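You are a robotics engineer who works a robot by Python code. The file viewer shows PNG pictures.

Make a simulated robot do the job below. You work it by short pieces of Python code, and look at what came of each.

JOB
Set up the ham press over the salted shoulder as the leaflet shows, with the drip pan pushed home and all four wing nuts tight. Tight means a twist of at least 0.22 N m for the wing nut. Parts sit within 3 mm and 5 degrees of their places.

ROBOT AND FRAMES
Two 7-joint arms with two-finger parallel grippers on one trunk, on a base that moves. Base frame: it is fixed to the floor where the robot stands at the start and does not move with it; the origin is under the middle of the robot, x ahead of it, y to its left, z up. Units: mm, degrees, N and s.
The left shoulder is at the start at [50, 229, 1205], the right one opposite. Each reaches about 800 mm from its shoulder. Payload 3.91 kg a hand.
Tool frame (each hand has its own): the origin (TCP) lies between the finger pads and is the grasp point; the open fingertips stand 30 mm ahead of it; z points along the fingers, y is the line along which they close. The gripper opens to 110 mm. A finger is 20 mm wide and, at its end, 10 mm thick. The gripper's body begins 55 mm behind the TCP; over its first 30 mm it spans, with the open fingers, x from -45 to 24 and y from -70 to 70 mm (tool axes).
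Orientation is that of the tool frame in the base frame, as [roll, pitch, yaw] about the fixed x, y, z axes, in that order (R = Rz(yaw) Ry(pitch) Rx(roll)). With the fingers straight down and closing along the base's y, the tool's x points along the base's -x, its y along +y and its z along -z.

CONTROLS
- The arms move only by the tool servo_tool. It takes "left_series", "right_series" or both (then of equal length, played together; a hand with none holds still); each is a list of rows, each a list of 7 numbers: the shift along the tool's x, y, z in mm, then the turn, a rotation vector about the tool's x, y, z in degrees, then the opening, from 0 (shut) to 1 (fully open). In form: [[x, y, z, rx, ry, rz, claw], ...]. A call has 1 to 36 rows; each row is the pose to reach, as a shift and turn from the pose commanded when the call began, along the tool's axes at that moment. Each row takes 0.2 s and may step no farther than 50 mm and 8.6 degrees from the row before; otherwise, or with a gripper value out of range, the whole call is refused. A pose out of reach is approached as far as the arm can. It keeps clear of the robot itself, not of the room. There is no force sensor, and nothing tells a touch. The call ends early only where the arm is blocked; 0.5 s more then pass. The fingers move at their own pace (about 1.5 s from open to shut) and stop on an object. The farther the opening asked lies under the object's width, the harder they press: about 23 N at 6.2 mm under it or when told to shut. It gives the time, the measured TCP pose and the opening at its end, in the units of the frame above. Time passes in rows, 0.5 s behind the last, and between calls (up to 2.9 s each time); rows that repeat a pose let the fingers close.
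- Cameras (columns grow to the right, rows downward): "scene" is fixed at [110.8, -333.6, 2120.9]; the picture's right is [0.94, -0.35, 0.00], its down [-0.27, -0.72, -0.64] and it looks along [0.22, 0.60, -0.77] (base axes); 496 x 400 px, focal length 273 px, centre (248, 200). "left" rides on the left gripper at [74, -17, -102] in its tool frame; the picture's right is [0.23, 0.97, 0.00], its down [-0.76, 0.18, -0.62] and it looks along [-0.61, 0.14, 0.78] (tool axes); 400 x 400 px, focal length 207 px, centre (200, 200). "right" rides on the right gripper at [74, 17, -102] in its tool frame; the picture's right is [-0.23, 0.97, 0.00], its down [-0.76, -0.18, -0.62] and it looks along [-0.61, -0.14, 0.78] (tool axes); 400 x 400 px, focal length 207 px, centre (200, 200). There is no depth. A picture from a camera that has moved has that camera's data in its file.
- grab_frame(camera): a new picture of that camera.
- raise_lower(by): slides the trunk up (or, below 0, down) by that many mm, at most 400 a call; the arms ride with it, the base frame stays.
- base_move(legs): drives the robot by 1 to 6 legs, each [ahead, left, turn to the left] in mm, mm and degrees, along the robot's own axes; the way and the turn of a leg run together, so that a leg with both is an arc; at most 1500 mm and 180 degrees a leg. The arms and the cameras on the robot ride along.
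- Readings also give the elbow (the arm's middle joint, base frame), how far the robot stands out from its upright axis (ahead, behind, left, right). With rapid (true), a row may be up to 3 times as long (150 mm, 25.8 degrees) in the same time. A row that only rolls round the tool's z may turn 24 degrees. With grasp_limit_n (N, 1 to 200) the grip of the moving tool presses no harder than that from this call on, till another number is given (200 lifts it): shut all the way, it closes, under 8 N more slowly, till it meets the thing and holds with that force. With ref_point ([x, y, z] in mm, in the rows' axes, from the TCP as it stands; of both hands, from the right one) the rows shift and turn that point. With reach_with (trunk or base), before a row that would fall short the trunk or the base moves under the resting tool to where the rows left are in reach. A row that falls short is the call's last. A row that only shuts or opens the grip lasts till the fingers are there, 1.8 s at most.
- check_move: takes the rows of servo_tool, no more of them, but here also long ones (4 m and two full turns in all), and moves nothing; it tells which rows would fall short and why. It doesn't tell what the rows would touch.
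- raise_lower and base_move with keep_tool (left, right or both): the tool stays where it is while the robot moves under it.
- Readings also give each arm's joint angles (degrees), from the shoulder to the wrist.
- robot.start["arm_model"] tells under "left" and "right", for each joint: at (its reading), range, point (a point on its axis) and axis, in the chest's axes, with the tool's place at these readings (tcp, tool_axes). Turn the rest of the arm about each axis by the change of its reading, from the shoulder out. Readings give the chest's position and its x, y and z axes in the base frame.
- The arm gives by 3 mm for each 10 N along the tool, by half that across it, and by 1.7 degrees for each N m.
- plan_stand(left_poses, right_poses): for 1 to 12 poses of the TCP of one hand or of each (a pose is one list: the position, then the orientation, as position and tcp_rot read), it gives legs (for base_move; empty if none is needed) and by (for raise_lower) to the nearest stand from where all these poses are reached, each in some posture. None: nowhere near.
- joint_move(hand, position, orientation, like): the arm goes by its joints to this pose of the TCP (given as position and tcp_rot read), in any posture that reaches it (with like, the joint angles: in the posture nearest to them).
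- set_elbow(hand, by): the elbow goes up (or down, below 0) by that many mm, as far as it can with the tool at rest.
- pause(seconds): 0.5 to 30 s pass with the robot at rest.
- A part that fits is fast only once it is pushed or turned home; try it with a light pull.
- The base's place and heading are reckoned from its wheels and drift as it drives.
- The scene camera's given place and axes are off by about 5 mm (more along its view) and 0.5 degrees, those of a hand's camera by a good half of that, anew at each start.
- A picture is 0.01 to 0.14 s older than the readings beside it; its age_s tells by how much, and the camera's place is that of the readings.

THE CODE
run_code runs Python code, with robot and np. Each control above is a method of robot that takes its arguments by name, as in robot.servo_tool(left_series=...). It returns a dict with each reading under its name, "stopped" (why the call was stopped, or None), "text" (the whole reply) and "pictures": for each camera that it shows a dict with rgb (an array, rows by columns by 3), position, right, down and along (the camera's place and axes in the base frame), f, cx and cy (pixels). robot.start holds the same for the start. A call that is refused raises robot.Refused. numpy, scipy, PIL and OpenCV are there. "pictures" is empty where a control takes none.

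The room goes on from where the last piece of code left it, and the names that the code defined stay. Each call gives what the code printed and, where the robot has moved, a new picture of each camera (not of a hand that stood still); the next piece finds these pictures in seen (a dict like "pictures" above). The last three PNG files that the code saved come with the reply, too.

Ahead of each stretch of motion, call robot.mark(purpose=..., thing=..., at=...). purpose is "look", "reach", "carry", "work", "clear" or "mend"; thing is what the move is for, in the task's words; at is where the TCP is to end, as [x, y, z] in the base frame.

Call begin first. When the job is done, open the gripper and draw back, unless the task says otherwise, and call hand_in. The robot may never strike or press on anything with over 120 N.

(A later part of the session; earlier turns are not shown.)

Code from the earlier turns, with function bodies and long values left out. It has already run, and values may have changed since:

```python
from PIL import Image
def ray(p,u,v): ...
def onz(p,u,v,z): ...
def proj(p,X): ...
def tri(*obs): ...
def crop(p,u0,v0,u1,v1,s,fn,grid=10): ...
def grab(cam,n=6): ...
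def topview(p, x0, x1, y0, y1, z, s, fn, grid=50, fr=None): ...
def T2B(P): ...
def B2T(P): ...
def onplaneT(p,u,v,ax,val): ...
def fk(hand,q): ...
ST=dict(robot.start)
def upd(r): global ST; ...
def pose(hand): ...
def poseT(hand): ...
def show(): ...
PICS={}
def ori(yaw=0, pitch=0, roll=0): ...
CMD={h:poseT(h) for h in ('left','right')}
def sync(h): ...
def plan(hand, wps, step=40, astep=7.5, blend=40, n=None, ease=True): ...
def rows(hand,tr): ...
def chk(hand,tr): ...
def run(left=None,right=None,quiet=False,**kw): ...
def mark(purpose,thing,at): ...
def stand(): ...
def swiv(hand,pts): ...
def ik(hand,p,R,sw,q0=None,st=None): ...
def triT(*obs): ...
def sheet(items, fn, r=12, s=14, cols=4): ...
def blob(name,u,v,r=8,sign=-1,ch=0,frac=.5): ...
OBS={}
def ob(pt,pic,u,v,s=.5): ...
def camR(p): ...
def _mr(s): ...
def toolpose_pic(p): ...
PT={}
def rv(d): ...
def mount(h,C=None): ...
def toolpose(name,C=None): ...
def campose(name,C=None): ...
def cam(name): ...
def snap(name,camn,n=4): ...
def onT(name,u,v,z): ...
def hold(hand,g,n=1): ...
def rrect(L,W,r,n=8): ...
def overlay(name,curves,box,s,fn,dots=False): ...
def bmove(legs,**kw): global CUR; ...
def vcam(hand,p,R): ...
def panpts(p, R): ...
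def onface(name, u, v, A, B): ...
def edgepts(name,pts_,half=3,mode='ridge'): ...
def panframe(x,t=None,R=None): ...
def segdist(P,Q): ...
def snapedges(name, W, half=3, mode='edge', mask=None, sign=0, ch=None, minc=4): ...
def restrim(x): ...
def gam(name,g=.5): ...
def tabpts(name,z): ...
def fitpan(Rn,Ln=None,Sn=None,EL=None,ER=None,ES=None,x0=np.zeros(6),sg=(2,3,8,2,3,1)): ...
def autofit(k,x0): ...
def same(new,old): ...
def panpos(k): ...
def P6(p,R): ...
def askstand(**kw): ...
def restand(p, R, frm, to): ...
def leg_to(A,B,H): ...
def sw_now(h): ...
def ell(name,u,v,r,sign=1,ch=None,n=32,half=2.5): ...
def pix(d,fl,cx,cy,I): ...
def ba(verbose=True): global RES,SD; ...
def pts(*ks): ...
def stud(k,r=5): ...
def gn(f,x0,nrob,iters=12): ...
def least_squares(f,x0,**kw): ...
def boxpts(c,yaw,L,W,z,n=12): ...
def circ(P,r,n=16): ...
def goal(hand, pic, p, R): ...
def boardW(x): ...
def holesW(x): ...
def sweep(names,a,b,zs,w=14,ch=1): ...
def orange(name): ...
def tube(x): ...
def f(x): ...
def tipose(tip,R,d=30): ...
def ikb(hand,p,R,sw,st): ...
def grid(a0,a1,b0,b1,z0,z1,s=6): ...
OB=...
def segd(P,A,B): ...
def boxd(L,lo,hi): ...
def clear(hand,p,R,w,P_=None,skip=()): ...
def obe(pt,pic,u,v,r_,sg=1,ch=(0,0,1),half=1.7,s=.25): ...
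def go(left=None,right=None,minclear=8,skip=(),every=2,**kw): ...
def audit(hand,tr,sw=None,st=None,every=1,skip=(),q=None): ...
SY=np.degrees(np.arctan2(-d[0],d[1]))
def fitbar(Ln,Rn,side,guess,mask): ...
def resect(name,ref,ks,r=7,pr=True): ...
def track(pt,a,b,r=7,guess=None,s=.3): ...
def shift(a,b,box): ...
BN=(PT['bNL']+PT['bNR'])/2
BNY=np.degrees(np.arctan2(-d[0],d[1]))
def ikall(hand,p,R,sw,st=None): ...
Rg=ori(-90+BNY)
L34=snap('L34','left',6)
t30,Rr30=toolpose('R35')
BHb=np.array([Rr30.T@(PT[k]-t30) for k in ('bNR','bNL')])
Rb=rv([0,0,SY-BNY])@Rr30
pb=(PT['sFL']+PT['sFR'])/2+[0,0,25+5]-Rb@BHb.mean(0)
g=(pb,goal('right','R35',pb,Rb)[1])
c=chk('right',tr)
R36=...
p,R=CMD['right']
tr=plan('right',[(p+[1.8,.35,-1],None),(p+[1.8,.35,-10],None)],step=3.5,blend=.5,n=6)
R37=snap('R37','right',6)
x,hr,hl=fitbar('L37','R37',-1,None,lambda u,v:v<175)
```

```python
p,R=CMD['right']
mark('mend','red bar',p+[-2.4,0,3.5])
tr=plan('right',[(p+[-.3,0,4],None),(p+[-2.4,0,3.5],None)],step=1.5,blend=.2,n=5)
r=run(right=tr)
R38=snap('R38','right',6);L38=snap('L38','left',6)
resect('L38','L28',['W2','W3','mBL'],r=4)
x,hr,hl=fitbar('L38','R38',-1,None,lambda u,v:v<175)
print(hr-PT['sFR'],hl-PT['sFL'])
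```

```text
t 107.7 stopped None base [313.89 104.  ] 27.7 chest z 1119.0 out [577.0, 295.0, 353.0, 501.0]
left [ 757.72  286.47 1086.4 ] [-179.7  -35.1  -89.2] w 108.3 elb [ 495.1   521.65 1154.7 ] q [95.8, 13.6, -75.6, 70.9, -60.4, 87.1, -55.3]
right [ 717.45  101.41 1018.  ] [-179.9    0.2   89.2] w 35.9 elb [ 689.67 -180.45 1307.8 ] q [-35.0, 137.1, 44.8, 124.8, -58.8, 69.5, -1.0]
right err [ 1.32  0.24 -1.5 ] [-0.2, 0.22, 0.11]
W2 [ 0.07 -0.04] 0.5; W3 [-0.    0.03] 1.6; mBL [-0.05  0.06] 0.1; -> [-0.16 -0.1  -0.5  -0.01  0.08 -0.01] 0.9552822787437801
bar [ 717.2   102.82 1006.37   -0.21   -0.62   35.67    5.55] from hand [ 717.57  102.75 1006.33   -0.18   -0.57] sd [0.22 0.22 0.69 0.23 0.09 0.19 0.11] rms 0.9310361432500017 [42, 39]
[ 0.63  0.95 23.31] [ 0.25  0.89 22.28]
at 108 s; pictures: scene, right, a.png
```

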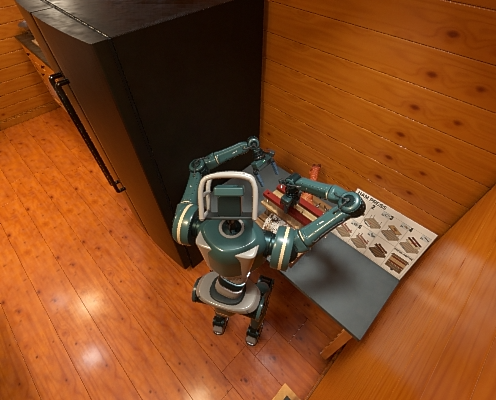

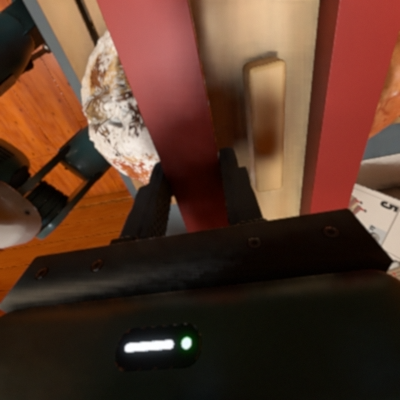

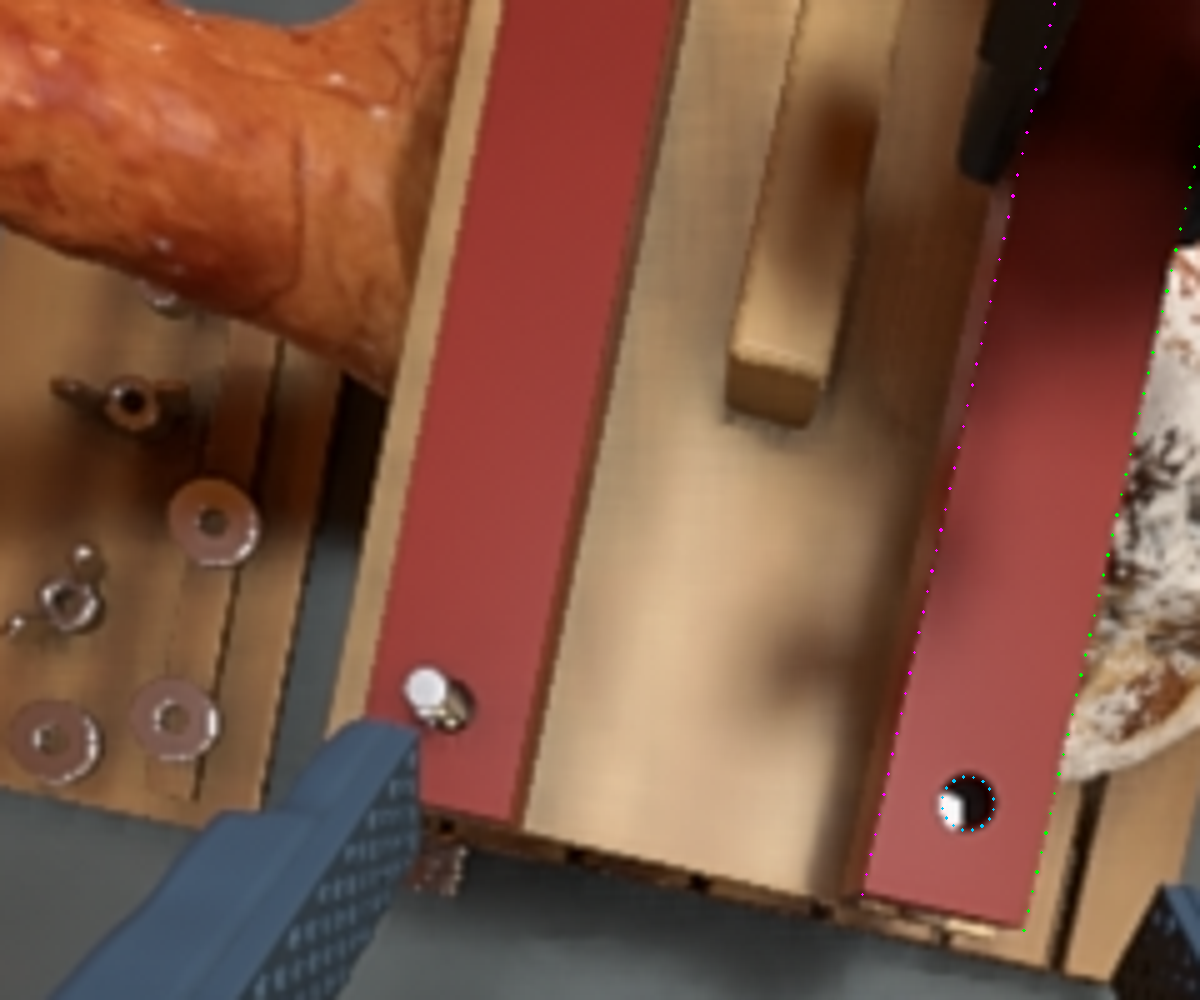

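```python
p,R=CMD['right']
mark('carry','red bar',p+[0,0,-40])
r=run(right=plan('right',[(p+[-.4,-.7,-8],None),(p+[-.4,-.7,-40],None)],step=8,blend=3))
R39=snap('R39','right',4);L39=snap('L39','left',6)
crop(L39,40,0,280,200,5,'a.png',0)
print(sw_now('right'))
```

```text
t 109.6 stopped None base [313.89 104.  ] 27.7 chest z 1118.6 out [577.0, 295.0, 353.0, 505.0]
left [ 757.76  286.56 1086.3 ] [-179.7  -35.1  -89.2] w 108.3 elb [ 495.1   521.65 1154.7 ] q [95.8, 13.6, -75.5, 70.9, -60.3, 87.1, -55.2]
right [716.69 101.43 978.9 ] [180.    0.1  89.3] w 35.9 elb [ 709.13 -177.78 1284.3 ] q [-41.5, 136.0, 44.9, 127.1, -66.2, 66.2, 3.0]
right err [ 0.96  0.95 -0.6 ] [-0.1, 0.12, 0.21]
32.03052687577752
at 110 s; pictures: scene, right, a.png
```

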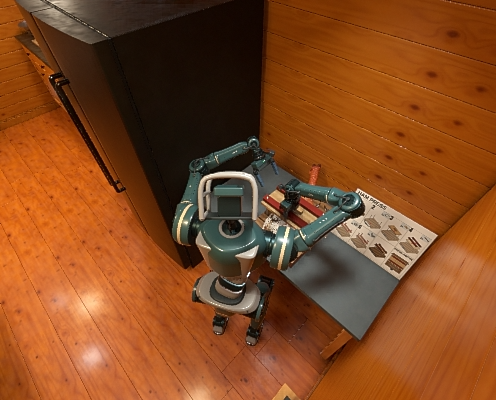

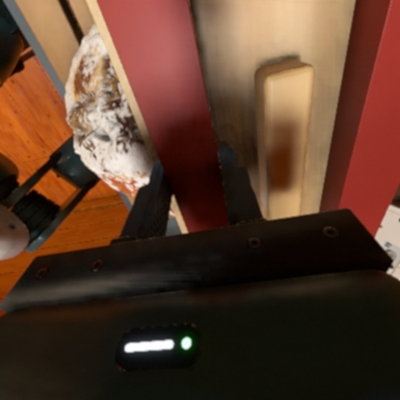

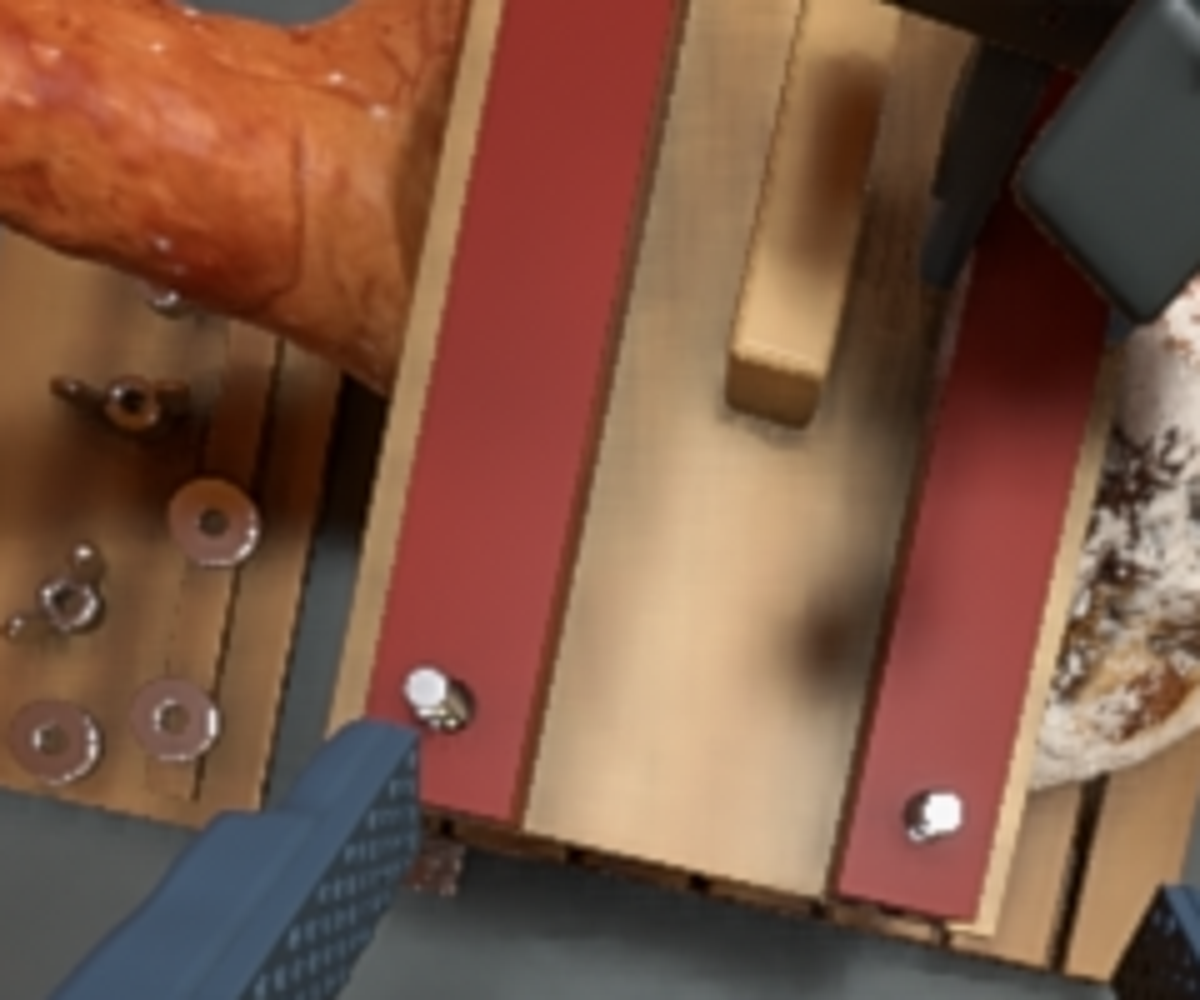

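```python
OB['bars']=np.vstack([grid(697,736,-64,268,942,968),grid(813,853,-66,266,942,968)])
def audit(hand,tr,sw=None,st=None,every=1,skip=(),q=None):
    sw=sw_now(hand) if sw is None else sw;worst={};mm=99
    for p,R,g in tr[::-1][::every][::-1]:
        q,P_,e,m=ik(hand,p,R,sw,q,st);mm=min(mm,m)
        if e>1: print('unreach',p,e)
        for d,n,k in clear(hand,p,R,g*110,P_,[s for s in skip if isinstance(s,str)],[s for s in skip if not isinstance(s,str)]):
            if d<worst.get((n,k),(999,))[0]: worst[(n,k)]=(d,p.round().tolist())
    l=sorted([(v[0],k,v[1]) for k,v in worst.items()])[:4]
    print(hand,'joint margin',round(mm),'end q',q.round(),'elbow',P_[3].round(),l)
    return l[0][0] if l else 99
def clear(hand,p,R,w,P_=None,skip=(),skip2=()):
    best=[];sy=1 if hand=='right' else -1
    for k,P in OB.items():
        if k in skip: continue
        L=(P-p)@R;La=np.c_[L[:,0],np.abs(L[:,1]),L[:,2]]
        D={'body':boxd(L,[-45,-72,-115],[28,72,-55]),'neck':segd(L,np.array([0,0,-115.]),np.array([0,0,-190.]))-42,'wrist':np.linalg.norm(L-[0,0,-190],axis=1)-60,
           'cam':np.minimum(np.linalg.norm(L-[80,18*sy,-112],axis=1)-28,segd(L,np.array([20,0,-130.]),np.array([80,18.*sy,-125]))-14),
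           'fing':np.minimum(boxd(La,[-10,w/2,-55],[10,w/2+18,9]),boxd(La,[-10,w/2,-55],[10,w/2+11,30]))}
        if P_ is not None:
            D['fore']=segd(P,P_[3],P_[5])-45;D['elbow']=np.linalg.norm(P-P_[3],axis=1)-72;D['upper']=segd(P,P_[1],P_[3])-58
        for n,d in D.items():
            if (n,k) not in skip2: best.append((round(float(d.min())),n,k))
    return sorted(best)[:5]
FS=[('fing','bars'),('fing','board'),('fing','studs'),('fing','ham')]
p,R=CMD['right']
W1=np.array([970.5,12.3,774.])
tr=plan('right',[(p+[0,0,58],None,.44),([840,20,1045],ori(-160),.5),([955,0,1010],ori(-240),.5),([970,8,930],ori(-270.7)),([970.5,12,850],None)],step=30,astep=8.3,blend=40)
print(len(tr),chk('right',tr[:36]))
for sw in (32,10): audit('right',tr+plan('right',[([970.5,12,798],ori(-270.7),.5)])[-1:],sw=sw,every=2,skip=FS)
```

```text
29 every row is in reach
right joint margin -18 end q [-84. 134.  51.  68. -71.  60. 134.] elbow [ 765. -155. 1131.] [(9, ('body', 'shank'), [970.0, 12.0, 798.0]), (17, ('body', 'ham'), [970.0, 12.0, 798.0]), (19, ('fing', 'deck'), [970.0, 12.0, 798.0]), (31, ('body', 'board'), [970.0, 11.0, 860.0])]
right joint margin -34 end q [-100.  129.   82.   68.  -90.   73.  136.] elbow [ 755. -178. 1078.] [(9, ('body', 'shank'), [970.0, 12.0, 798.0]), (17, ('body', 'ham'), [970.0, 12.0, 798.0]), (19, ('fing', 'deck'), [970.0, 12.0, 798.0]), (19, ('fore', 'bars'), [970.0, 12.0, 798.0])]
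at 110 s; pictures: scene
```

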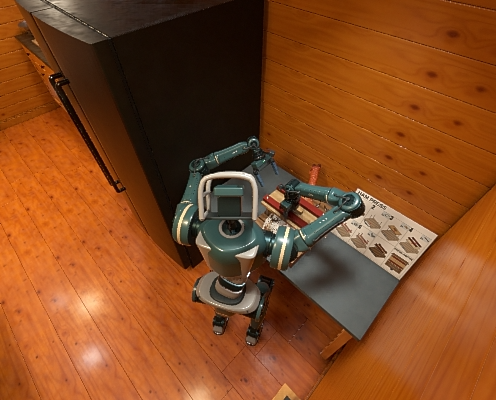

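```python
Rw=ori(-270.7,6)
pg,_=tipose([972,13,768],Rw)
tr=plan('right',[(p+[0,0,58],None,.44),([840,20,1045],ori(-160),.5),([955,-8,1010],ori(-240,3),.5),([972,0,930],Rw),(pg+[0,-3,45],None)],step=30,astep=8.3,blend=40)
w=audit('right',tr+[(pg,Rw,.5)],sw=45,every=2,skip=FS);c=chk('right',tr+[(pg,Rw,.5)]);print(c)
if w>10 and c=='every row is in reach':
    mark('clear','red bar',p+[0,0,58])
    r=run(right=hold('right',.44),quiet=True)
    mark('reach','washer',pg)
    r=run(right=tr)
    R40=snap('R40','right',8);L40=snap('L40','left',4);S40=snap('S40','scene')
    crop(R40,0,0,400,260,4,'a.png',20)
```

```text
right joint margin -10 end q [-76. 137.  35.  69. -52.  50. 124.] elbow [ 765. -146. 1158.] [(19, ('body', 'shank'), [972.0, 6.0, 853.0]), (20, ('fing', 'deck'), [972.0, 10.0, 798.0]), (22, ('body', 'ham'), [972.0, 10.0, 798.0]), (26, ('cam', 'leaflet'), [972.0, 10.0, 798.0])]
right hand would fall short: row 30 (row 30: joint 1, 2 at its end (1 is at the shoulder); short by 24.0 mm and 0.0 degrees; another posture of the arm reaches the last pose; with reach_with the robot looks for a place from which the rows are in reach)
at 110 s; pictures: scene
```

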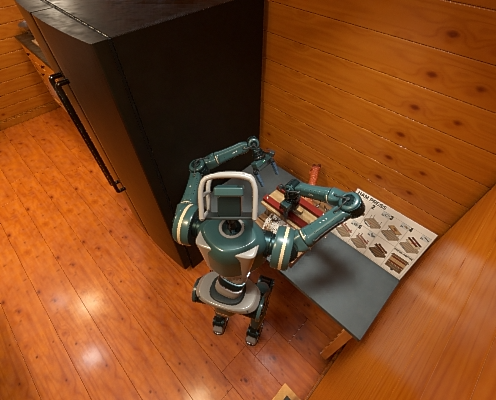

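```python
def qpath(hand,q0,q1,n=15):
    st=stand();Rc=rv([0,0,st[3]]);out=[]
    for t in np.linspace(0,1,n):
        q=q0+(q1-q0)*t;tp,Rq,P_,_=fk(hand,q);tp=Rc@tp+st[:3];Rq=Rc@Rq;P_=P_@Rc.T+st[:3]
        print(tp.round(),Rq[:,2].round(2),'elb',P_[3].round(),clear(hand,tp,Rq,55,P_)[0])
qa,_,_,_=ik('right',p+[0,0,75],R,32)
for tgt,Rt in (([940,-20,1060],Rw),):
    for sw in (30,):
        qb,P_,e,m=ik('right',tgt,Rt,sw,np.array([110,55,-110,75,-70,90,125.]));print(qa,qb,m)
        qpath('right',qa,qb)
print(ik('right',pg,Rw,30,qb)[::3])
```

```text
[-31.46 136.24  47.64 122.49 -54.32  74.92  -3.05] [ 143.01   50.3  -149.43   80.12  -52.5    79.63  128.61] -2.426123322968209
[ 716.  100. 1055.] [ 0. -0. -1.] elb [ 679. -190. 1311.] (57, 'fing', 'bars')
[ 762.   52. 1076.] [ 0.04  0.06 -1.  ] elb [ 647. -237. 1310.] (77, 'fing', 'bars')
[ 793.    1. 1088.] [ 0.06  0.14 -0.99] elb [ 618. -278. 1294.] (73, 'fing', 'studs')
[ 813.  -44. 1088.] [ 0.07  0.24 -0.97] elb [ 597. -312. 1266.] (72, 'fing', 'studs')
[ 825.  -76. 1075.] [ 0.05  0.35 -0.93] elb [ 586. -336. 1231.] (70, 'fing', 'studs')
[ 834.  -90. 1053.] [ 0.02  0.46 -0.89] elb [ 585. -349. 1193.] (56, 'fing', 'studs')
[ 842.  -87. 1028.] [-0.03  0.55 -0.84] elb [ 596. -352. 1158.] (33, 'fing', 'bars')
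[ 849.  -68. 1004.] [-0.1   0.6  -0.79] elb [ 615. -344. 1130.] (2, 'fing', 'bars')
[855. -39. 987.] [-0.17  0.62 -0.76] elb [ 640. -329. 1114.] (0, 'fing', 'bars')
[860.  -9. 976.] [-0.23  0.61 -0.76] elb [ 667. -309. 1111.] (0, 'fing', 'bars')
[867.  17. 973.] [-0.27  0.55 -0.79] elb [ 691. -286. 1123.] (0, 'fing', 'bars')
[877.  32. 977.] [-0.27  0.47 -0.84] elb [ 709. -263. 1148.] (0, 'fing', 'bars')
[893.  33. 990.] [-0.22  0.36 -0.91] elb [ 718. -242. 1184.] (0, 'fing', 'bars')
[ 916.   16. 1016.] [-0.13  0.24 -0.96] elb [ 714. -225. 1227.] (31, 'fing', 'bars')
[ 940.  -20. 1060.] [ 0.    0.1  -0.99] elb [ 695. -214. 1273.] (78, 'fing', 'bars')
(array([  95.3 ,   49.35, -126.89,   68.59,  -67.88,   57.24,  129.43]), np.float64(20.110332422405605))
at 110 s; pictures: none, as the robot has not moved
```

```python
pa=np.array([790,-60,1100.]);Ra_=ori(-150)
qa=ik('right',pa,Ra_,28)[0]
qb,P_,e,m=ik('right',[945,-25,1085],Rw,12,np.array([110,55,-110,75,-70,90,125.]));print(qa,qb,m)
qpath('right',qa,qb,11)
```

```text
[  2.48 127.39   7.79 113.72 -51.72  83.89  21.11] [ 131.98   56.94 -125.15   76.35  -65.08   92.6   132.48] 21.85025929735957
[ 790.  -60. 1100.] [-0. -0. -1.] elb [ 590. -283. 1310.] (93, 'fing', 'studs')
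[ 806. -105. 1098.] [ 0.01  0.14 -0.99] elb [ 571. -320. 1273.] (93, 'fing', 'studs')
[ 819. -135. 1080.] [ 0.    0.27 -0.96] elb [ 565. -345. 1230.] (90, 'fing', 'studs')
[ 831. -145. 1055.] [-0.02  0.39 -0.92] elb [ 572. -356. 1187.] (78, 'fing', 'studs')
[ 845. -135. 1029.] [-0.07  0.47 -0.88] elb [ 591. -355. 1151.] (55, 'fing', 'bars')
[ 860. -111. 1009.] [-0.12  0.51 -0.85] elb [ 618. -343. 1126.] (32, 'fing', 'bars')
[875. -79. 999.] [-0.17  0.5  -0.85] elb [ 649. -323. 1117.] (9, 'fing', 'bars')
[ 890.  -48. 1000.] [-0.19  0.45 -0.87] elb [ 679. -298. 1125.] (2, 'fing', 'bars')
[ 907.  -25. 1014.] [-0.18  0.36 -0.91] elb [ 701. -272. 1149.] (23, 'fing', 'bars')
[ 926.  -17. 1042.] [-0.11  0.24 -0.96] elb [ 713. -248. 1186.] (56, 'fing', 'bars')
[ 945.  -25. 1085.] [ 0.    0.1  -0.99] elb [ 709. -228. 1232.] (100, 'fing', 'studs')
at 110 s; pictures: none, as the robot has not moved
```

```python
pa=np.array([745,40,1065.]);Ra_=ori(-120)
qa=ik('right',pa,Ra_,30)[0]
for tgt,sw in (([870,-130,1060],-12),([890,-110,1050],0)):
    qb,P_,e,m=ik('right',tgt,ori(-215),sw,np.array([60,75,-50,95,-90,95,70.]));print(qa,qb,m)
    qpath('right',qa,qb,9)
```

```text
[-18.95 129.53  33.   122.07 -53.83  77.65  13.75] [114.24  82.06 -92.89  98.36 -83.35 110.37  80.11] 4.626898170125301
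[ 745.   40. 1065.] [ 0. -0. -1.] elb [ 647. -239. 1308.] (67, 'fing', 'bars')
[ 782.  -27. 1090.] [ 0.08  0.02 -1.  ] elb [ 607. -286. 1294.] (80, 'fing', 'studs')
[ 800.  -88. 1099.] [ 0.11  0.06 -0.99] elb [ 579. -323. 1263.] (91, 'fing', 'studs')
[ 809. -132. 1090.] [ 0.11  0.11 -0.99] elb [ 565. -347. 1223.] (93, 'fing', 'studs')
[ 816. -156. 1071.] [ 0.08  0.17 -0.98] elb [ 567. -359. 1182.] (89, 'elbow', 'wall')
[ 827. -159. 1051.] [ 0.03  0.19 -0.98] elb [ 583. -358. 1148.] (78, 'fing', 'bars')
[ 840. -150. 1040.] [-0.    0.18 -0.98] elb [ 608. -348. 1129.] (64, 'fing', 'bars')
[ 855. -137. 1042.] [-0.02  0.11 -0.99] elb [ 636. -332. 1127.] (58, 'fing', 'bars')
[ 870. -130. 1060.] [-0. -0. -1.] elb [ 658. -315. 1143.] (74, 'fing', 'bars')
[-18.95 129.53  33.   122.07 -53.83  77.65  13.75] [ 138.81   75.45 -126.23   94.64  -78.    100.51   79.26] 14.488257769919173
[ 745.   40. 1065.] [ 0. -0. -1.] elb [ 647. -239. 1308.] (67, 'fing', 'bars')
[ 785.  -35. 1088.] [ 0.07  0.05 -1.  ] elb [ 601. -293. 1290.] (77, 'fing', 'studs')
[ 804.  -98. 1088.] [ 0.09  0.14 -0.99] elb [ 571. -333. 1251.] (83, 'fing', 'studs')
[ 813. -135. 1066.] [ 0.07  0.24 -0.97] elb [ 562. -356. 1202.] (77, 'fing', 'studs')
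[ 824. -141. 1038.] [ 0.02  0.31 -0.95] elb [ 573. -361. 1157.] (60, 'fing', 'bars')
[ 837. -126. 1016.] [-0.04  0.33 -0.94] elb [ 600. -352. 1129.] (35, 'fing', 'bars')
[ 853. -106. 1009.] [-0.07  0.28 -0.96] elb [ 632. -335. 1124.] (20, 'fing', 'bars')
[ 871.  -96. 1020.] [-0.06  0.17 -0.98] elb [ 657. -316. 1143.] (34, 'fing', 'bars')
[ 890. -110. 1050.] [-0. -0. -1.] elb [ 666. -301. 1181.] (70, 'fing', 'bars')
at 110 s; pictures: none, as the robot has not moved
```

```python
mark('clear','red bar',[745,40,1075])
r=run(right=hold('right',.44),quiet=True)
r=run(right=plan('right',[(p+[0,0,55],None,.44),([745,40,1075],Ra_,.5)],step=30,blend=25))
tgt=np.array([872,-130,1070.]);Rt=ori(-215)
qb,P_,e,m=ik('right',tgt,Rt,-9,np.array([110,80,-90,95,-85,105,80.]));print(qb,m)
qpath('right',np.array(ST['right_joint angles']),qb,7)
mark('reach','washer',pg)
P=P6(tgt,Rt)
r=upd(robot.joint_move(hand='right',position=P[:3],orientation=P[3:],like=[float(v) for v in qb]));print(r['stopped'])
sync('right');show();print(sw_now('right'))
```

```text
t 112.3 stopped None base [313.89 104.  ] 27.7 chest z 1120.3 out [577.0, 295.0, 353.0, 549.0]
left [ 757.67  286.6  1086.2 ] [-179.7  -35.1  -89.2] w 108.3 elb [ 496.01  522.67 1155.5 ] q [95.6, 13.7, -75.6, 71.0, -60.5, 86.9, -55.3]
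right [ 745.3    40.25 1072.5 ] [-179.8    0.    60. ] w 54.6 elb [ 663.44 -249.82 1287.2 ] q [-24.0, 124.9, 41.1, 121.7, -56.7, 83.2, 16.9]
right err [ 0.3   0.25 -2.5 ] [0.1, 0.17, -0.0]
[ 131.63   80.67 -111.35   97.42  -80.85  108.77   79.72] 6.23013748502413
[ 745.   38. 1072.] [-0.  0. -1.] elb [ 661. -250. 1286.] (74, 'fing', 'bars')
[ 789.  -53. 1098.] [ 0.08  0.03 -1.  ] elb [ 606. -308. 1269.] (90, 'fing', 'studs')
[ 806. -123. 1093.] [ 0.09  0.11 -0.99] elb [ 575. -346. 1221.] (92, 'fing', 'studs')
[ 817. -152. 1066.] [ 0.04  0.2  -0.98] elb [ 576. -360. 1167.] (86, 'fing', 'bars')
[ 833. -145. 1043.] [-0.01  0.23 -0.97] elb [ 602. -353. 1132.] (65, 'fing', 'bars')
[ 852. -129. 1043.] [-0.04  0.16 -0.99] elb [ 636. -333. 1130.] (55, 'fing', 'bars')
[ 872. -130. 1070.] [-0. -0. -1.] elb [ 657. -315. 1160.] (84, 'fing', 'bars')
None
t 117.9 stopped None base [313.89 104.  ] 27.7 chest z 1130.0 out [577.0, 295.0, 354.0, 589.0]
left [ 756.46  286.6  1085.  ] [-179.8  -35.1  -89.2] w 108.3 elb [ 497.83  520.63 1157.8 ] q [94.1, 13.9, -75.0, 71.8, -61.9, 86.6, -55.2]
right [ 871.93 -130.65 1068.7 ] [180.   0. -35.] w 54.6 elb [ 659.74 -314.84 1154.1 ] q [115.2, 82.2, -94.3, 98.4, -83.4, 109.8, 80.0]
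-11.62514780981901
at 118 s; pictures: scene, right
```

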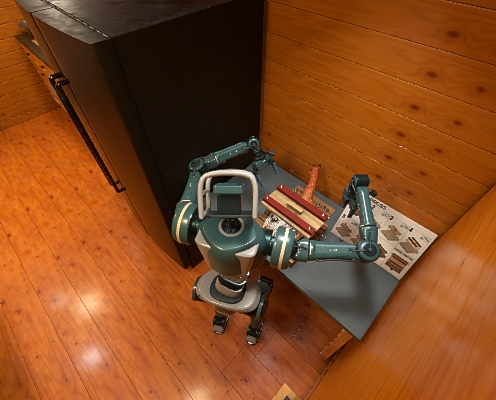

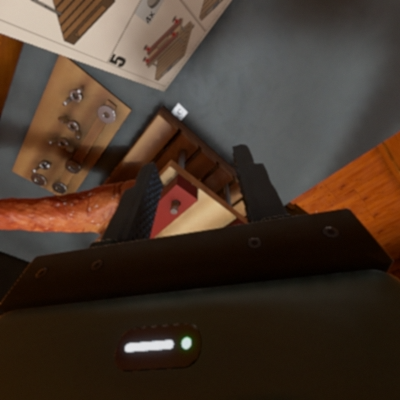

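```python
R40=snap('R40','right',8)
tr=plan('right',[([950,-25,1000],ori(-258,4),.5),([972,-2,920],Rw),(pg+[0,-4,60],None)],step=30,astep=8.3,blend=40)
for sw in (-12,0,10): audit('right',tr,sw=sw,every=2,skip=FS);audit('right',[(pg,Rw,.5)],sw=sw,skip=FS)
r=go(right=tr,skip=FS,minclear=15)
print(sw_now('right'))
R41=snap('R41','right',8)
crop(R41,0,0,400,260,4,'a.png',20);crop(R40,20,50,140,210,7,'b.png',10)
```

```text
right joint margin 5 end q [  64.   54.  -64.   73. -101.   86.  133.] elbow [ 738. -203. 1054.] [(21, ('body', 'shank'), [972.0, 6.0, 858.0]), (29, ('fing', 'deck'), [972.0, 6.0, 858.0]), (33, ('body', 'board'), [972.0, 2.0, 888.0]), (39, ('body', 'ham'), [972.0, 6.0, 858.0])]
right joint margin -56 end q [-122.  129.  117.   68. -104.   80.  131.] elbow [ 735. -191. 1026.] [(0, ('fore', 'bars'), [972.0, 10.0, 798.0]), (13, ('fore', 'studs'), [972.0, 10.0, 798.0]), (18, ('fore', 'board'), [972.0, 10.0, 798.0]), (19, ('body', 'shank'), [972.0, 10.0, 798.0])]
right joint margin 8 end q [ 76.  56. -84.  73. -91.  78. 134.] elbow [ 744. -206. 1087.] [(21, ('body', 'shank'), [972.0, 6.0, 858.0]), (29, ('fing', 'deck'), [972.0, 6.0, 858.0]), (33, ('body', 'board'), [972.0, 2.0, 888.0]), (39, ('body', 'ham'), [972.0, 6.0, 858.0])]
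right joint margin -46 end q [-112.  127.   99.   68.  -94.   73.  132.] elbow [ 744. -193. 1057.] [(12, ('fore', 'bars'), [972.0, 10.0, 798.0]), (19, ('body', 'shank'), [972.0, 10.0, 798.0]), (20, ('fing', 'deck'), [972.0, 10.0, 798.0]), (21, ('fore', 'studs'), [972.0, 10.0, 798.0])]
right joint margin -12 end q [  87.   56. -101.   73.  -83.   72.  134.] elbow [ 748. -203. 1116.] [(21, ('body', 'shank'), [972.0, 6.0, 858.0]), (29, ('fing', 'deck'), [972.0, 6.0, 858.0]), (33, ('body', 'board'), [972.0, 2.0, 888.0]), (39, ('body', 'ham'), [972.0, 6.0, 858.0])]
right joint margin 40 end q [ 77.  53. -97.  68. -86.  67. 132.] elbow [ 750. -190. 1082.] [(19, ('body', 'shank'), [972.0, 10.0, 798.0]), (20, ('fing', 'deck'), [972.0, 10.0, 798.0]), (21, ('fore', 'bars'), [972.0, 10.0, 798.0]), (22, ('body', 'ham'), [972.0, 10.0, 798.0])]
right joint margin 6 end q [  65.   55.  -65.   73. -100.   85.  133.] elbow [ 738. -203. 1055.] [(21, ('body', 'shank'), [972.0, 6.0, 858.0]), (29, ('fing', 'deck'), [972.0, 6.0, 858.0]), (33, ('body', 'board'), [972.0, 2.0, 888.0]), (39, ('body', 'ham'), [972.0, 6.0, 858.0])]
t 120.9 stopped None base [313.89 104.  ] 27.7 chest z 1131.6 out [591.0, 295.0, 354.0, 538.0]
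left [ 756.19  286.73 1085.5 ] [-179.7  -35.1  -89.2] w 108.3 elb [ 496.44  521.92 1157.  ] q [94.0, 13.9, -75.0, 71.8, -61.9, 86.6, -55.2]
right [972.49   7.05 858.4 ] [-179.9    6.2  -90.5] w 54.6 elb [ 749.08 -203.68 1117.2 ] q [87.1, 56.3, -101.4, 72.8, -82.9, 71.9, 133.5]
right err [0.52 1.19 0.56] [0.2, -0.1, 0.19]
10.351224529799076
at 121 s; pictures: scene, right, a.png, b.png
```

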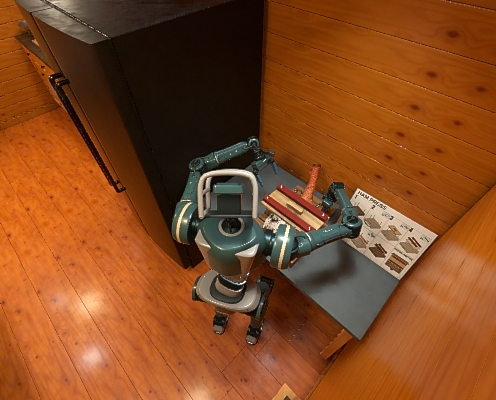

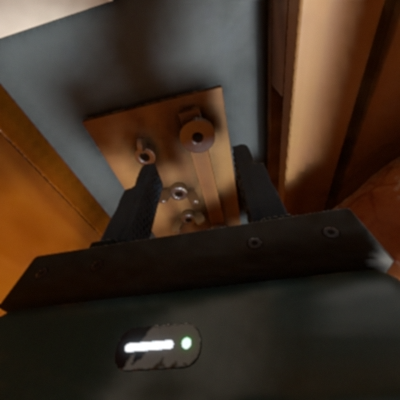

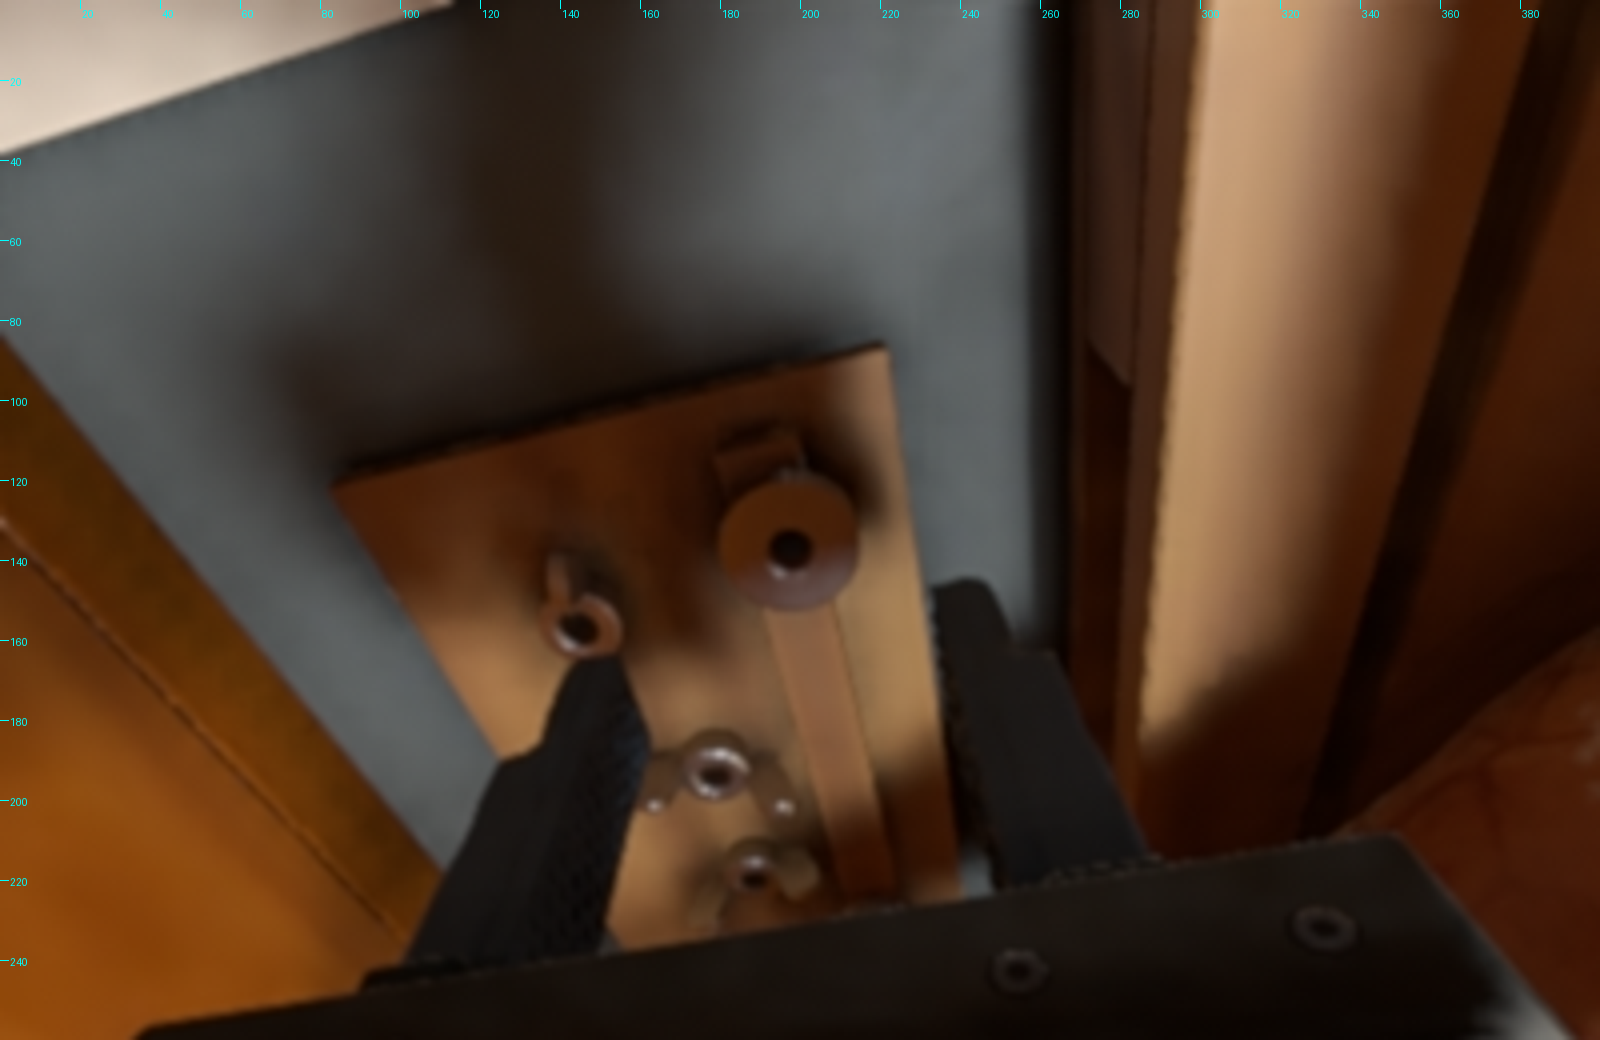

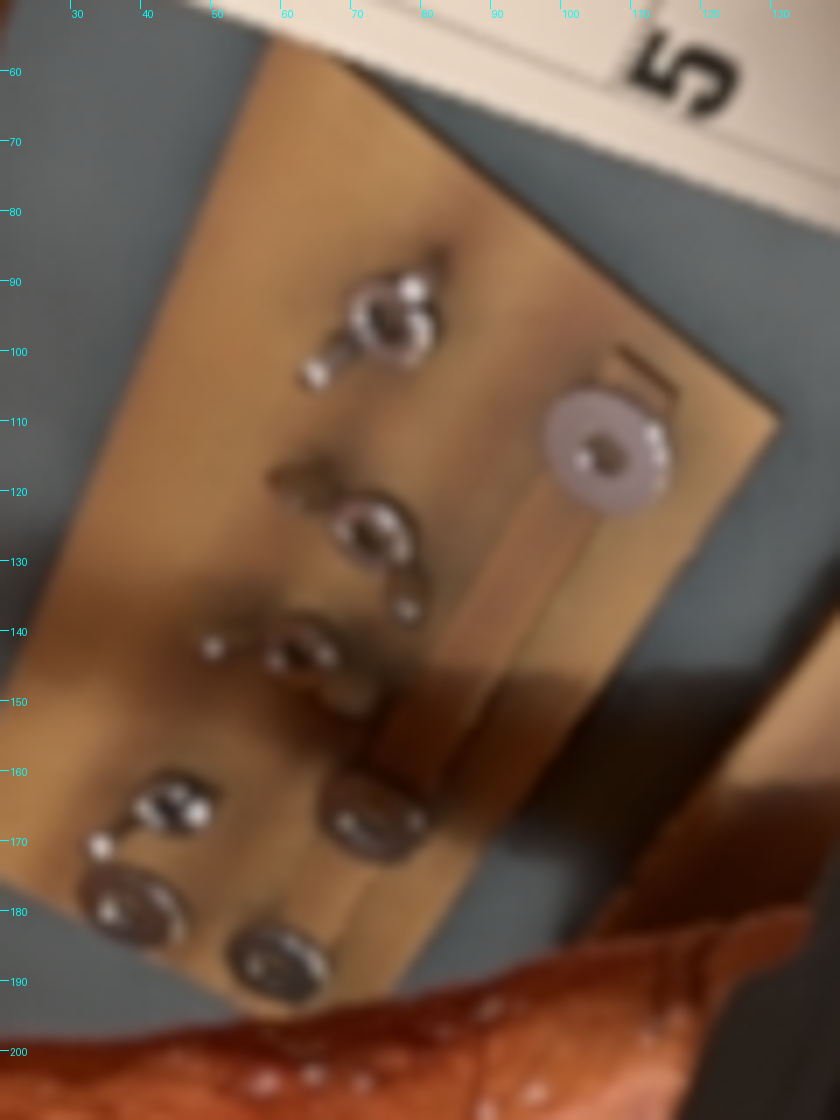

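```python
import inspect
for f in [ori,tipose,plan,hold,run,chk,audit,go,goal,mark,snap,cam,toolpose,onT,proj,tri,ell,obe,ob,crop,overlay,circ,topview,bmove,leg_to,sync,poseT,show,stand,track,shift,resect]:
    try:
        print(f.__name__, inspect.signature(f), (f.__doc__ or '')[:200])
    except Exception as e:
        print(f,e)
print(list(PICS.keys()))
print({k:np.round(v,1).tolist() for k,v in PT.items() if k[0] in 'WNs' })
show()
```

```text
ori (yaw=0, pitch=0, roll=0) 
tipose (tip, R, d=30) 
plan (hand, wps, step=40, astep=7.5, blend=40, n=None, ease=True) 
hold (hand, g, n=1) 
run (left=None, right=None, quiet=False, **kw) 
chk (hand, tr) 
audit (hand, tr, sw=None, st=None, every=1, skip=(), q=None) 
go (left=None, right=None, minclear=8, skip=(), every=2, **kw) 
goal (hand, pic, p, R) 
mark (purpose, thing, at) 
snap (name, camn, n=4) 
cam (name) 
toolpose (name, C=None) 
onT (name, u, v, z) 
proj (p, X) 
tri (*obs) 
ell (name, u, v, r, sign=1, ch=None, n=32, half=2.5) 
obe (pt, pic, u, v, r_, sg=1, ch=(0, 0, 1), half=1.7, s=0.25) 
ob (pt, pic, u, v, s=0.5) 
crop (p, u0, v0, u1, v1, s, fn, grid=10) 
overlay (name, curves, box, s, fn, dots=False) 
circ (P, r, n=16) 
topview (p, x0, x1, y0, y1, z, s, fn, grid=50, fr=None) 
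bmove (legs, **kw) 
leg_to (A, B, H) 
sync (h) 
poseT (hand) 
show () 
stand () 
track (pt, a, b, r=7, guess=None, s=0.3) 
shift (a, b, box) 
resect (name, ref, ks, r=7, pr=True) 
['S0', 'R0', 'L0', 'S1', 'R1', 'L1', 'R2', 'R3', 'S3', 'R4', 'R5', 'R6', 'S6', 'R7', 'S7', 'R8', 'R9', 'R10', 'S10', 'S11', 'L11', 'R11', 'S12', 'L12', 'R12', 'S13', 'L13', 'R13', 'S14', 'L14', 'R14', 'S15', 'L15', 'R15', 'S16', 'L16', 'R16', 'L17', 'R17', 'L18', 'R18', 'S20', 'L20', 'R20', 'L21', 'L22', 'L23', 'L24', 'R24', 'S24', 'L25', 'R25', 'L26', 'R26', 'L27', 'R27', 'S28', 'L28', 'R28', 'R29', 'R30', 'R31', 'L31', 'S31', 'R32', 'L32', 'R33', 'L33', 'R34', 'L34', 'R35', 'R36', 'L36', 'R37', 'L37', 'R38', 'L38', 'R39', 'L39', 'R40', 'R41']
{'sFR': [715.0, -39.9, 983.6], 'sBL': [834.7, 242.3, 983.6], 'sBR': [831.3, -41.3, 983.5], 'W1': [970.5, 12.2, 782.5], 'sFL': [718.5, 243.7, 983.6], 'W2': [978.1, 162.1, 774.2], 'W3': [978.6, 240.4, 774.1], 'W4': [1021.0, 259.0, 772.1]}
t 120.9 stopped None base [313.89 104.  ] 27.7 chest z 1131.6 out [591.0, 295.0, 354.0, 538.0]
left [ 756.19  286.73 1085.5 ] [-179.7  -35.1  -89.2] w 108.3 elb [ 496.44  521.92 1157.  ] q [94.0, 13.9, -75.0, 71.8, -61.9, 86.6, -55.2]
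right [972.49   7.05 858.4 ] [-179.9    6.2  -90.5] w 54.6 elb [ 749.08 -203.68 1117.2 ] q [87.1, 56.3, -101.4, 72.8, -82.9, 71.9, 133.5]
at 121 s; pictures: none, as the robot has not moved
```

```python
from PIL import Image
def big(name,fn,s=2.5):
    im=Image.fromarray(np.clip(PICS[name]['rgb'],0,255).astype(np.uint8))
    im=im.resize((int(im.width*s),int(im.height*s)),Image.LANCZOS); im.save(fn)
big('R41','a.png'); big('R40','b.png'); 
crop(PICS['R41'],120,90,260,230,7,'c.png',10)
```

```text
at 121 s; pictures: a.png, b.png, c.png
```

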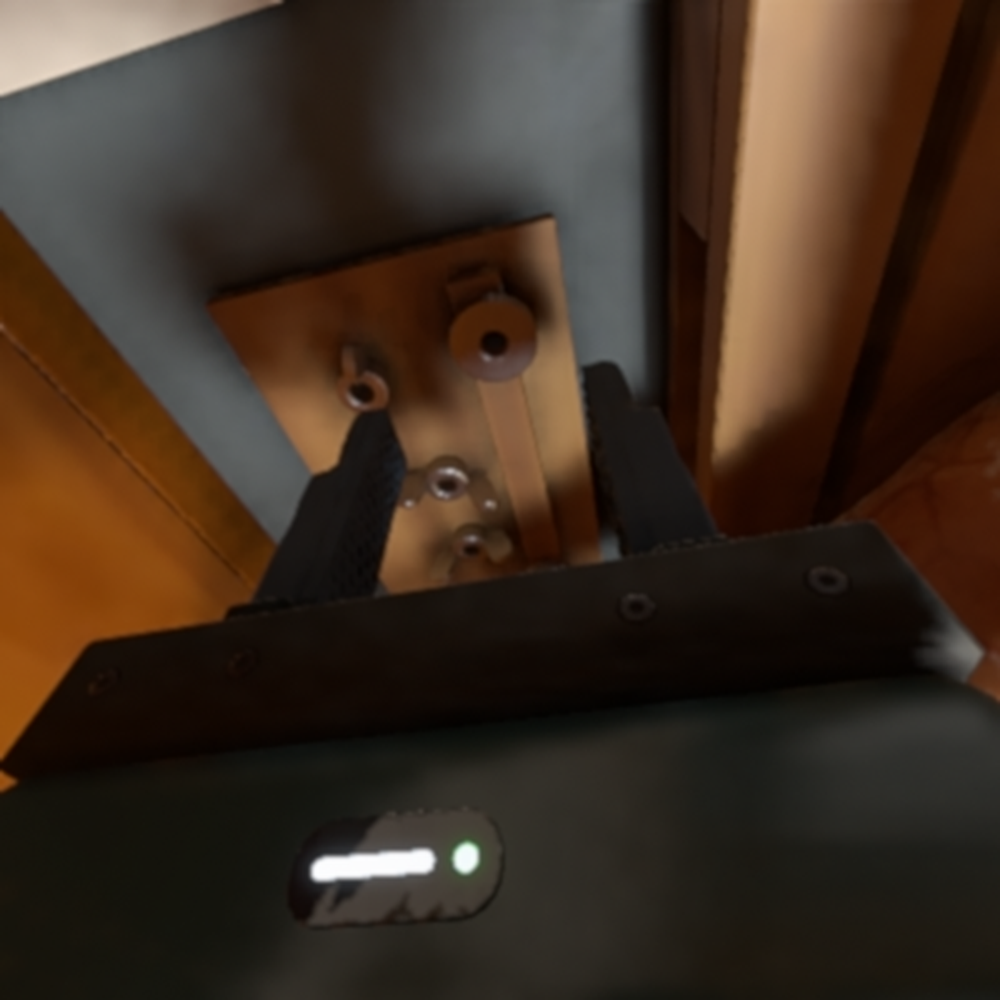

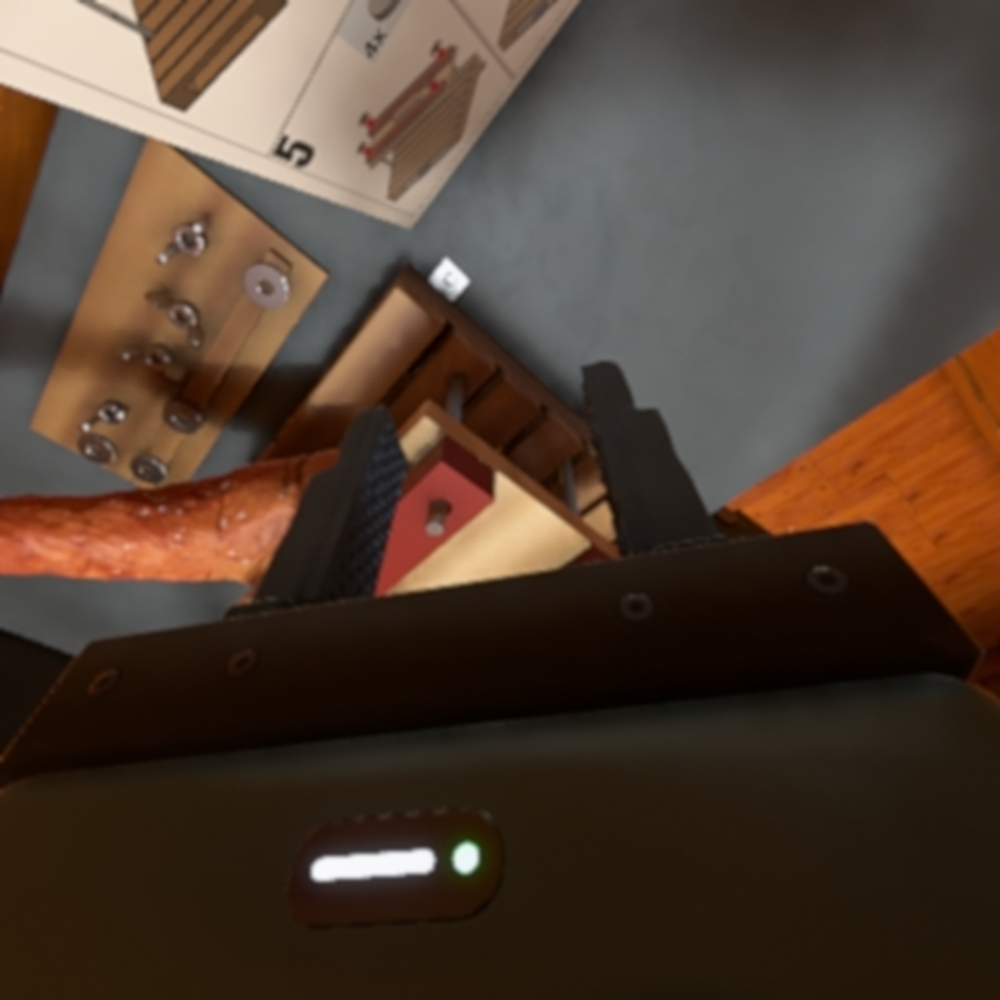

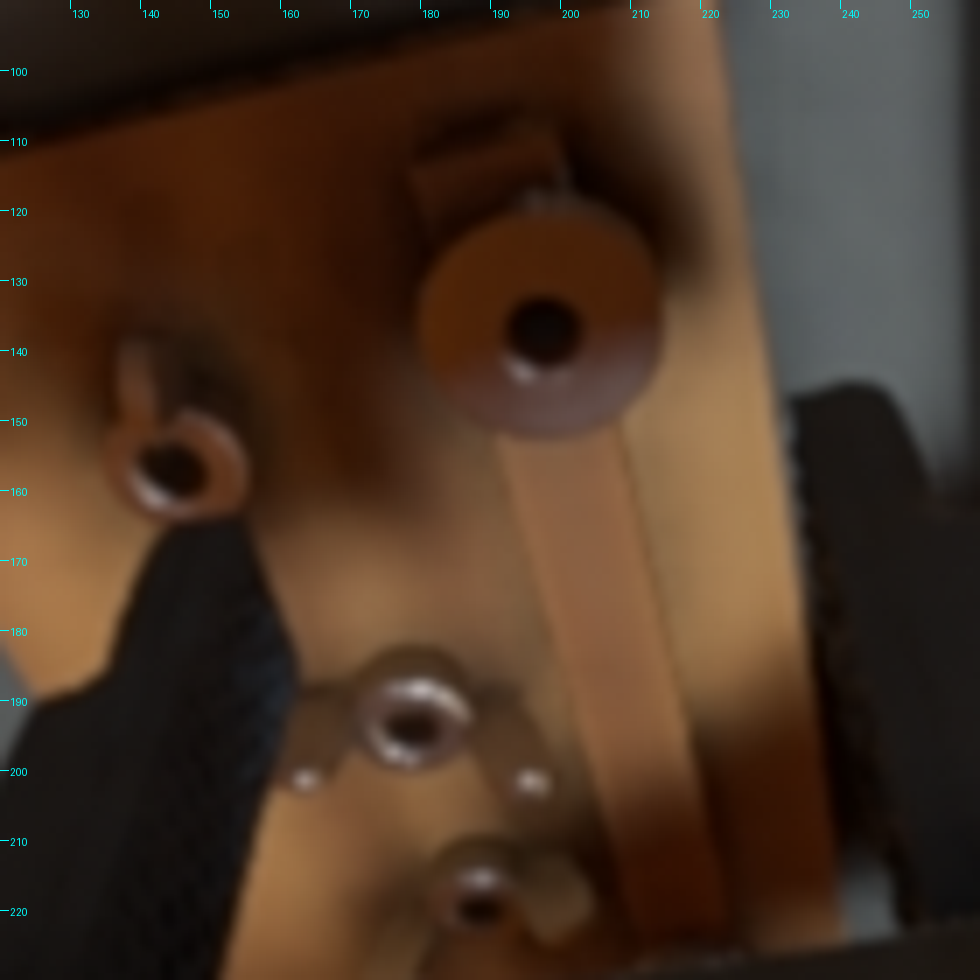

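```python
print(type(OBS) if 'OBS' in globals() else None)
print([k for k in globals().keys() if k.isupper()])
try:
    print([o for o in OBS if o[0] in ('W1','W2','W3','W4')])
except Exception as e: print(e)
crop(PICS['R40'],20,50,140,200,7,'a.png',10)
print(ell('R41',197.4,137.2,5,sign=1))
```

```text
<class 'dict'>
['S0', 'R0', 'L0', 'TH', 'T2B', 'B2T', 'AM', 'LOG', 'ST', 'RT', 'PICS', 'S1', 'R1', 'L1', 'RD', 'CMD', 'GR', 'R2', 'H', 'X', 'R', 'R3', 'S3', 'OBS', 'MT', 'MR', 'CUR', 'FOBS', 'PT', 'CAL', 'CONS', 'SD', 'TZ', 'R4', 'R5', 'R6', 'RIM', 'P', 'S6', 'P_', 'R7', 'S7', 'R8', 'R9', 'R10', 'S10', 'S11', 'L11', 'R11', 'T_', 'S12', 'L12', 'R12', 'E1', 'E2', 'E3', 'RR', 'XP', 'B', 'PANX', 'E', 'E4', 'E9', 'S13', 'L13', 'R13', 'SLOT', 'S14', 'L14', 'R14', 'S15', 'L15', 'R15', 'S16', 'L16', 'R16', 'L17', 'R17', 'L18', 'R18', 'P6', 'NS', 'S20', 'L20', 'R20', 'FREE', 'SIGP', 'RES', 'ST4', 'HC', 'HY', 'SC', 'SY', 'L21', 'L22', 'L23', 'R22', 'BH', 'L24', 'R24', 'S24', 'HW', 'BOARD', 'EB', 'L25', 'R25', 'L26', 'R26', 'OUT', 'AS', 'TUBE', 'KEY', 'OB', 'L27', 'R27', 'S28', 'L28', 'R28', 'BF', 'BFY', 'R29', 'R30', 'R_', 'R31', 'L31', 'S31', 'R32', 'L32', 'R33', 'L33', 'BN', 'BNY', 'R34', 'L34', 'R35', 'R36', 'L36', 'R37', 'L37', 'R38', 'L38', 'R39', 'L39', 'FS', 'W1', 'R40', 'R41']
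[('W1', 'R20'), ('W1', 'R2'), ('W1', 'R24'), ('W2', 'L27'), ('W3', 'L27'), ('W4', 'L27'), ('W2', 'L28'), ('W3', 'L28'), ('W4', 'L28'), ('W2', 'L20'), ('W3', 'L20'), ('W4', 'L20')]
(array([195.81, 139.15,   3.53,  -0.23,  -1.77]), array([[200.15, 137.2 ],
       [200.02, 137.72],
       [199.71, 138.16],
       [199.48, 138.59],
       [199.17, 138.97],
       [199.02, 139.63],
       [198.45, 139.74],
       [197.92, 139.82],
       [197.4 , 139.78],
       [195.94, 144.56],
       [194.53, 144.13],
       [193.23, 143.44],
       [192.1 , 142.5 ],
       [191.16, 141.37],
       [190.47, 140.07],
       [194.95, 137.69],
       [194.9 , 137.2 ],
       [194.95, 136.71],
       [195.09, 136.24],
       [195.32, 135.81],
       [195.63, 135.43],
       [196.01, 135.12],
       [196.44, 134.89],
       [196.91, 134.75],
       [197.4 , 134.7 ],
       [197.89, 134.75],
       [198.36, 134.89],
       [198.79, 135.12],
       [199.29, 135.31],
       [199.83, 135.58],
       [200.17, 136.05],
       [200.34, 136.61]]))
at 121 s; pictures: a.png
```

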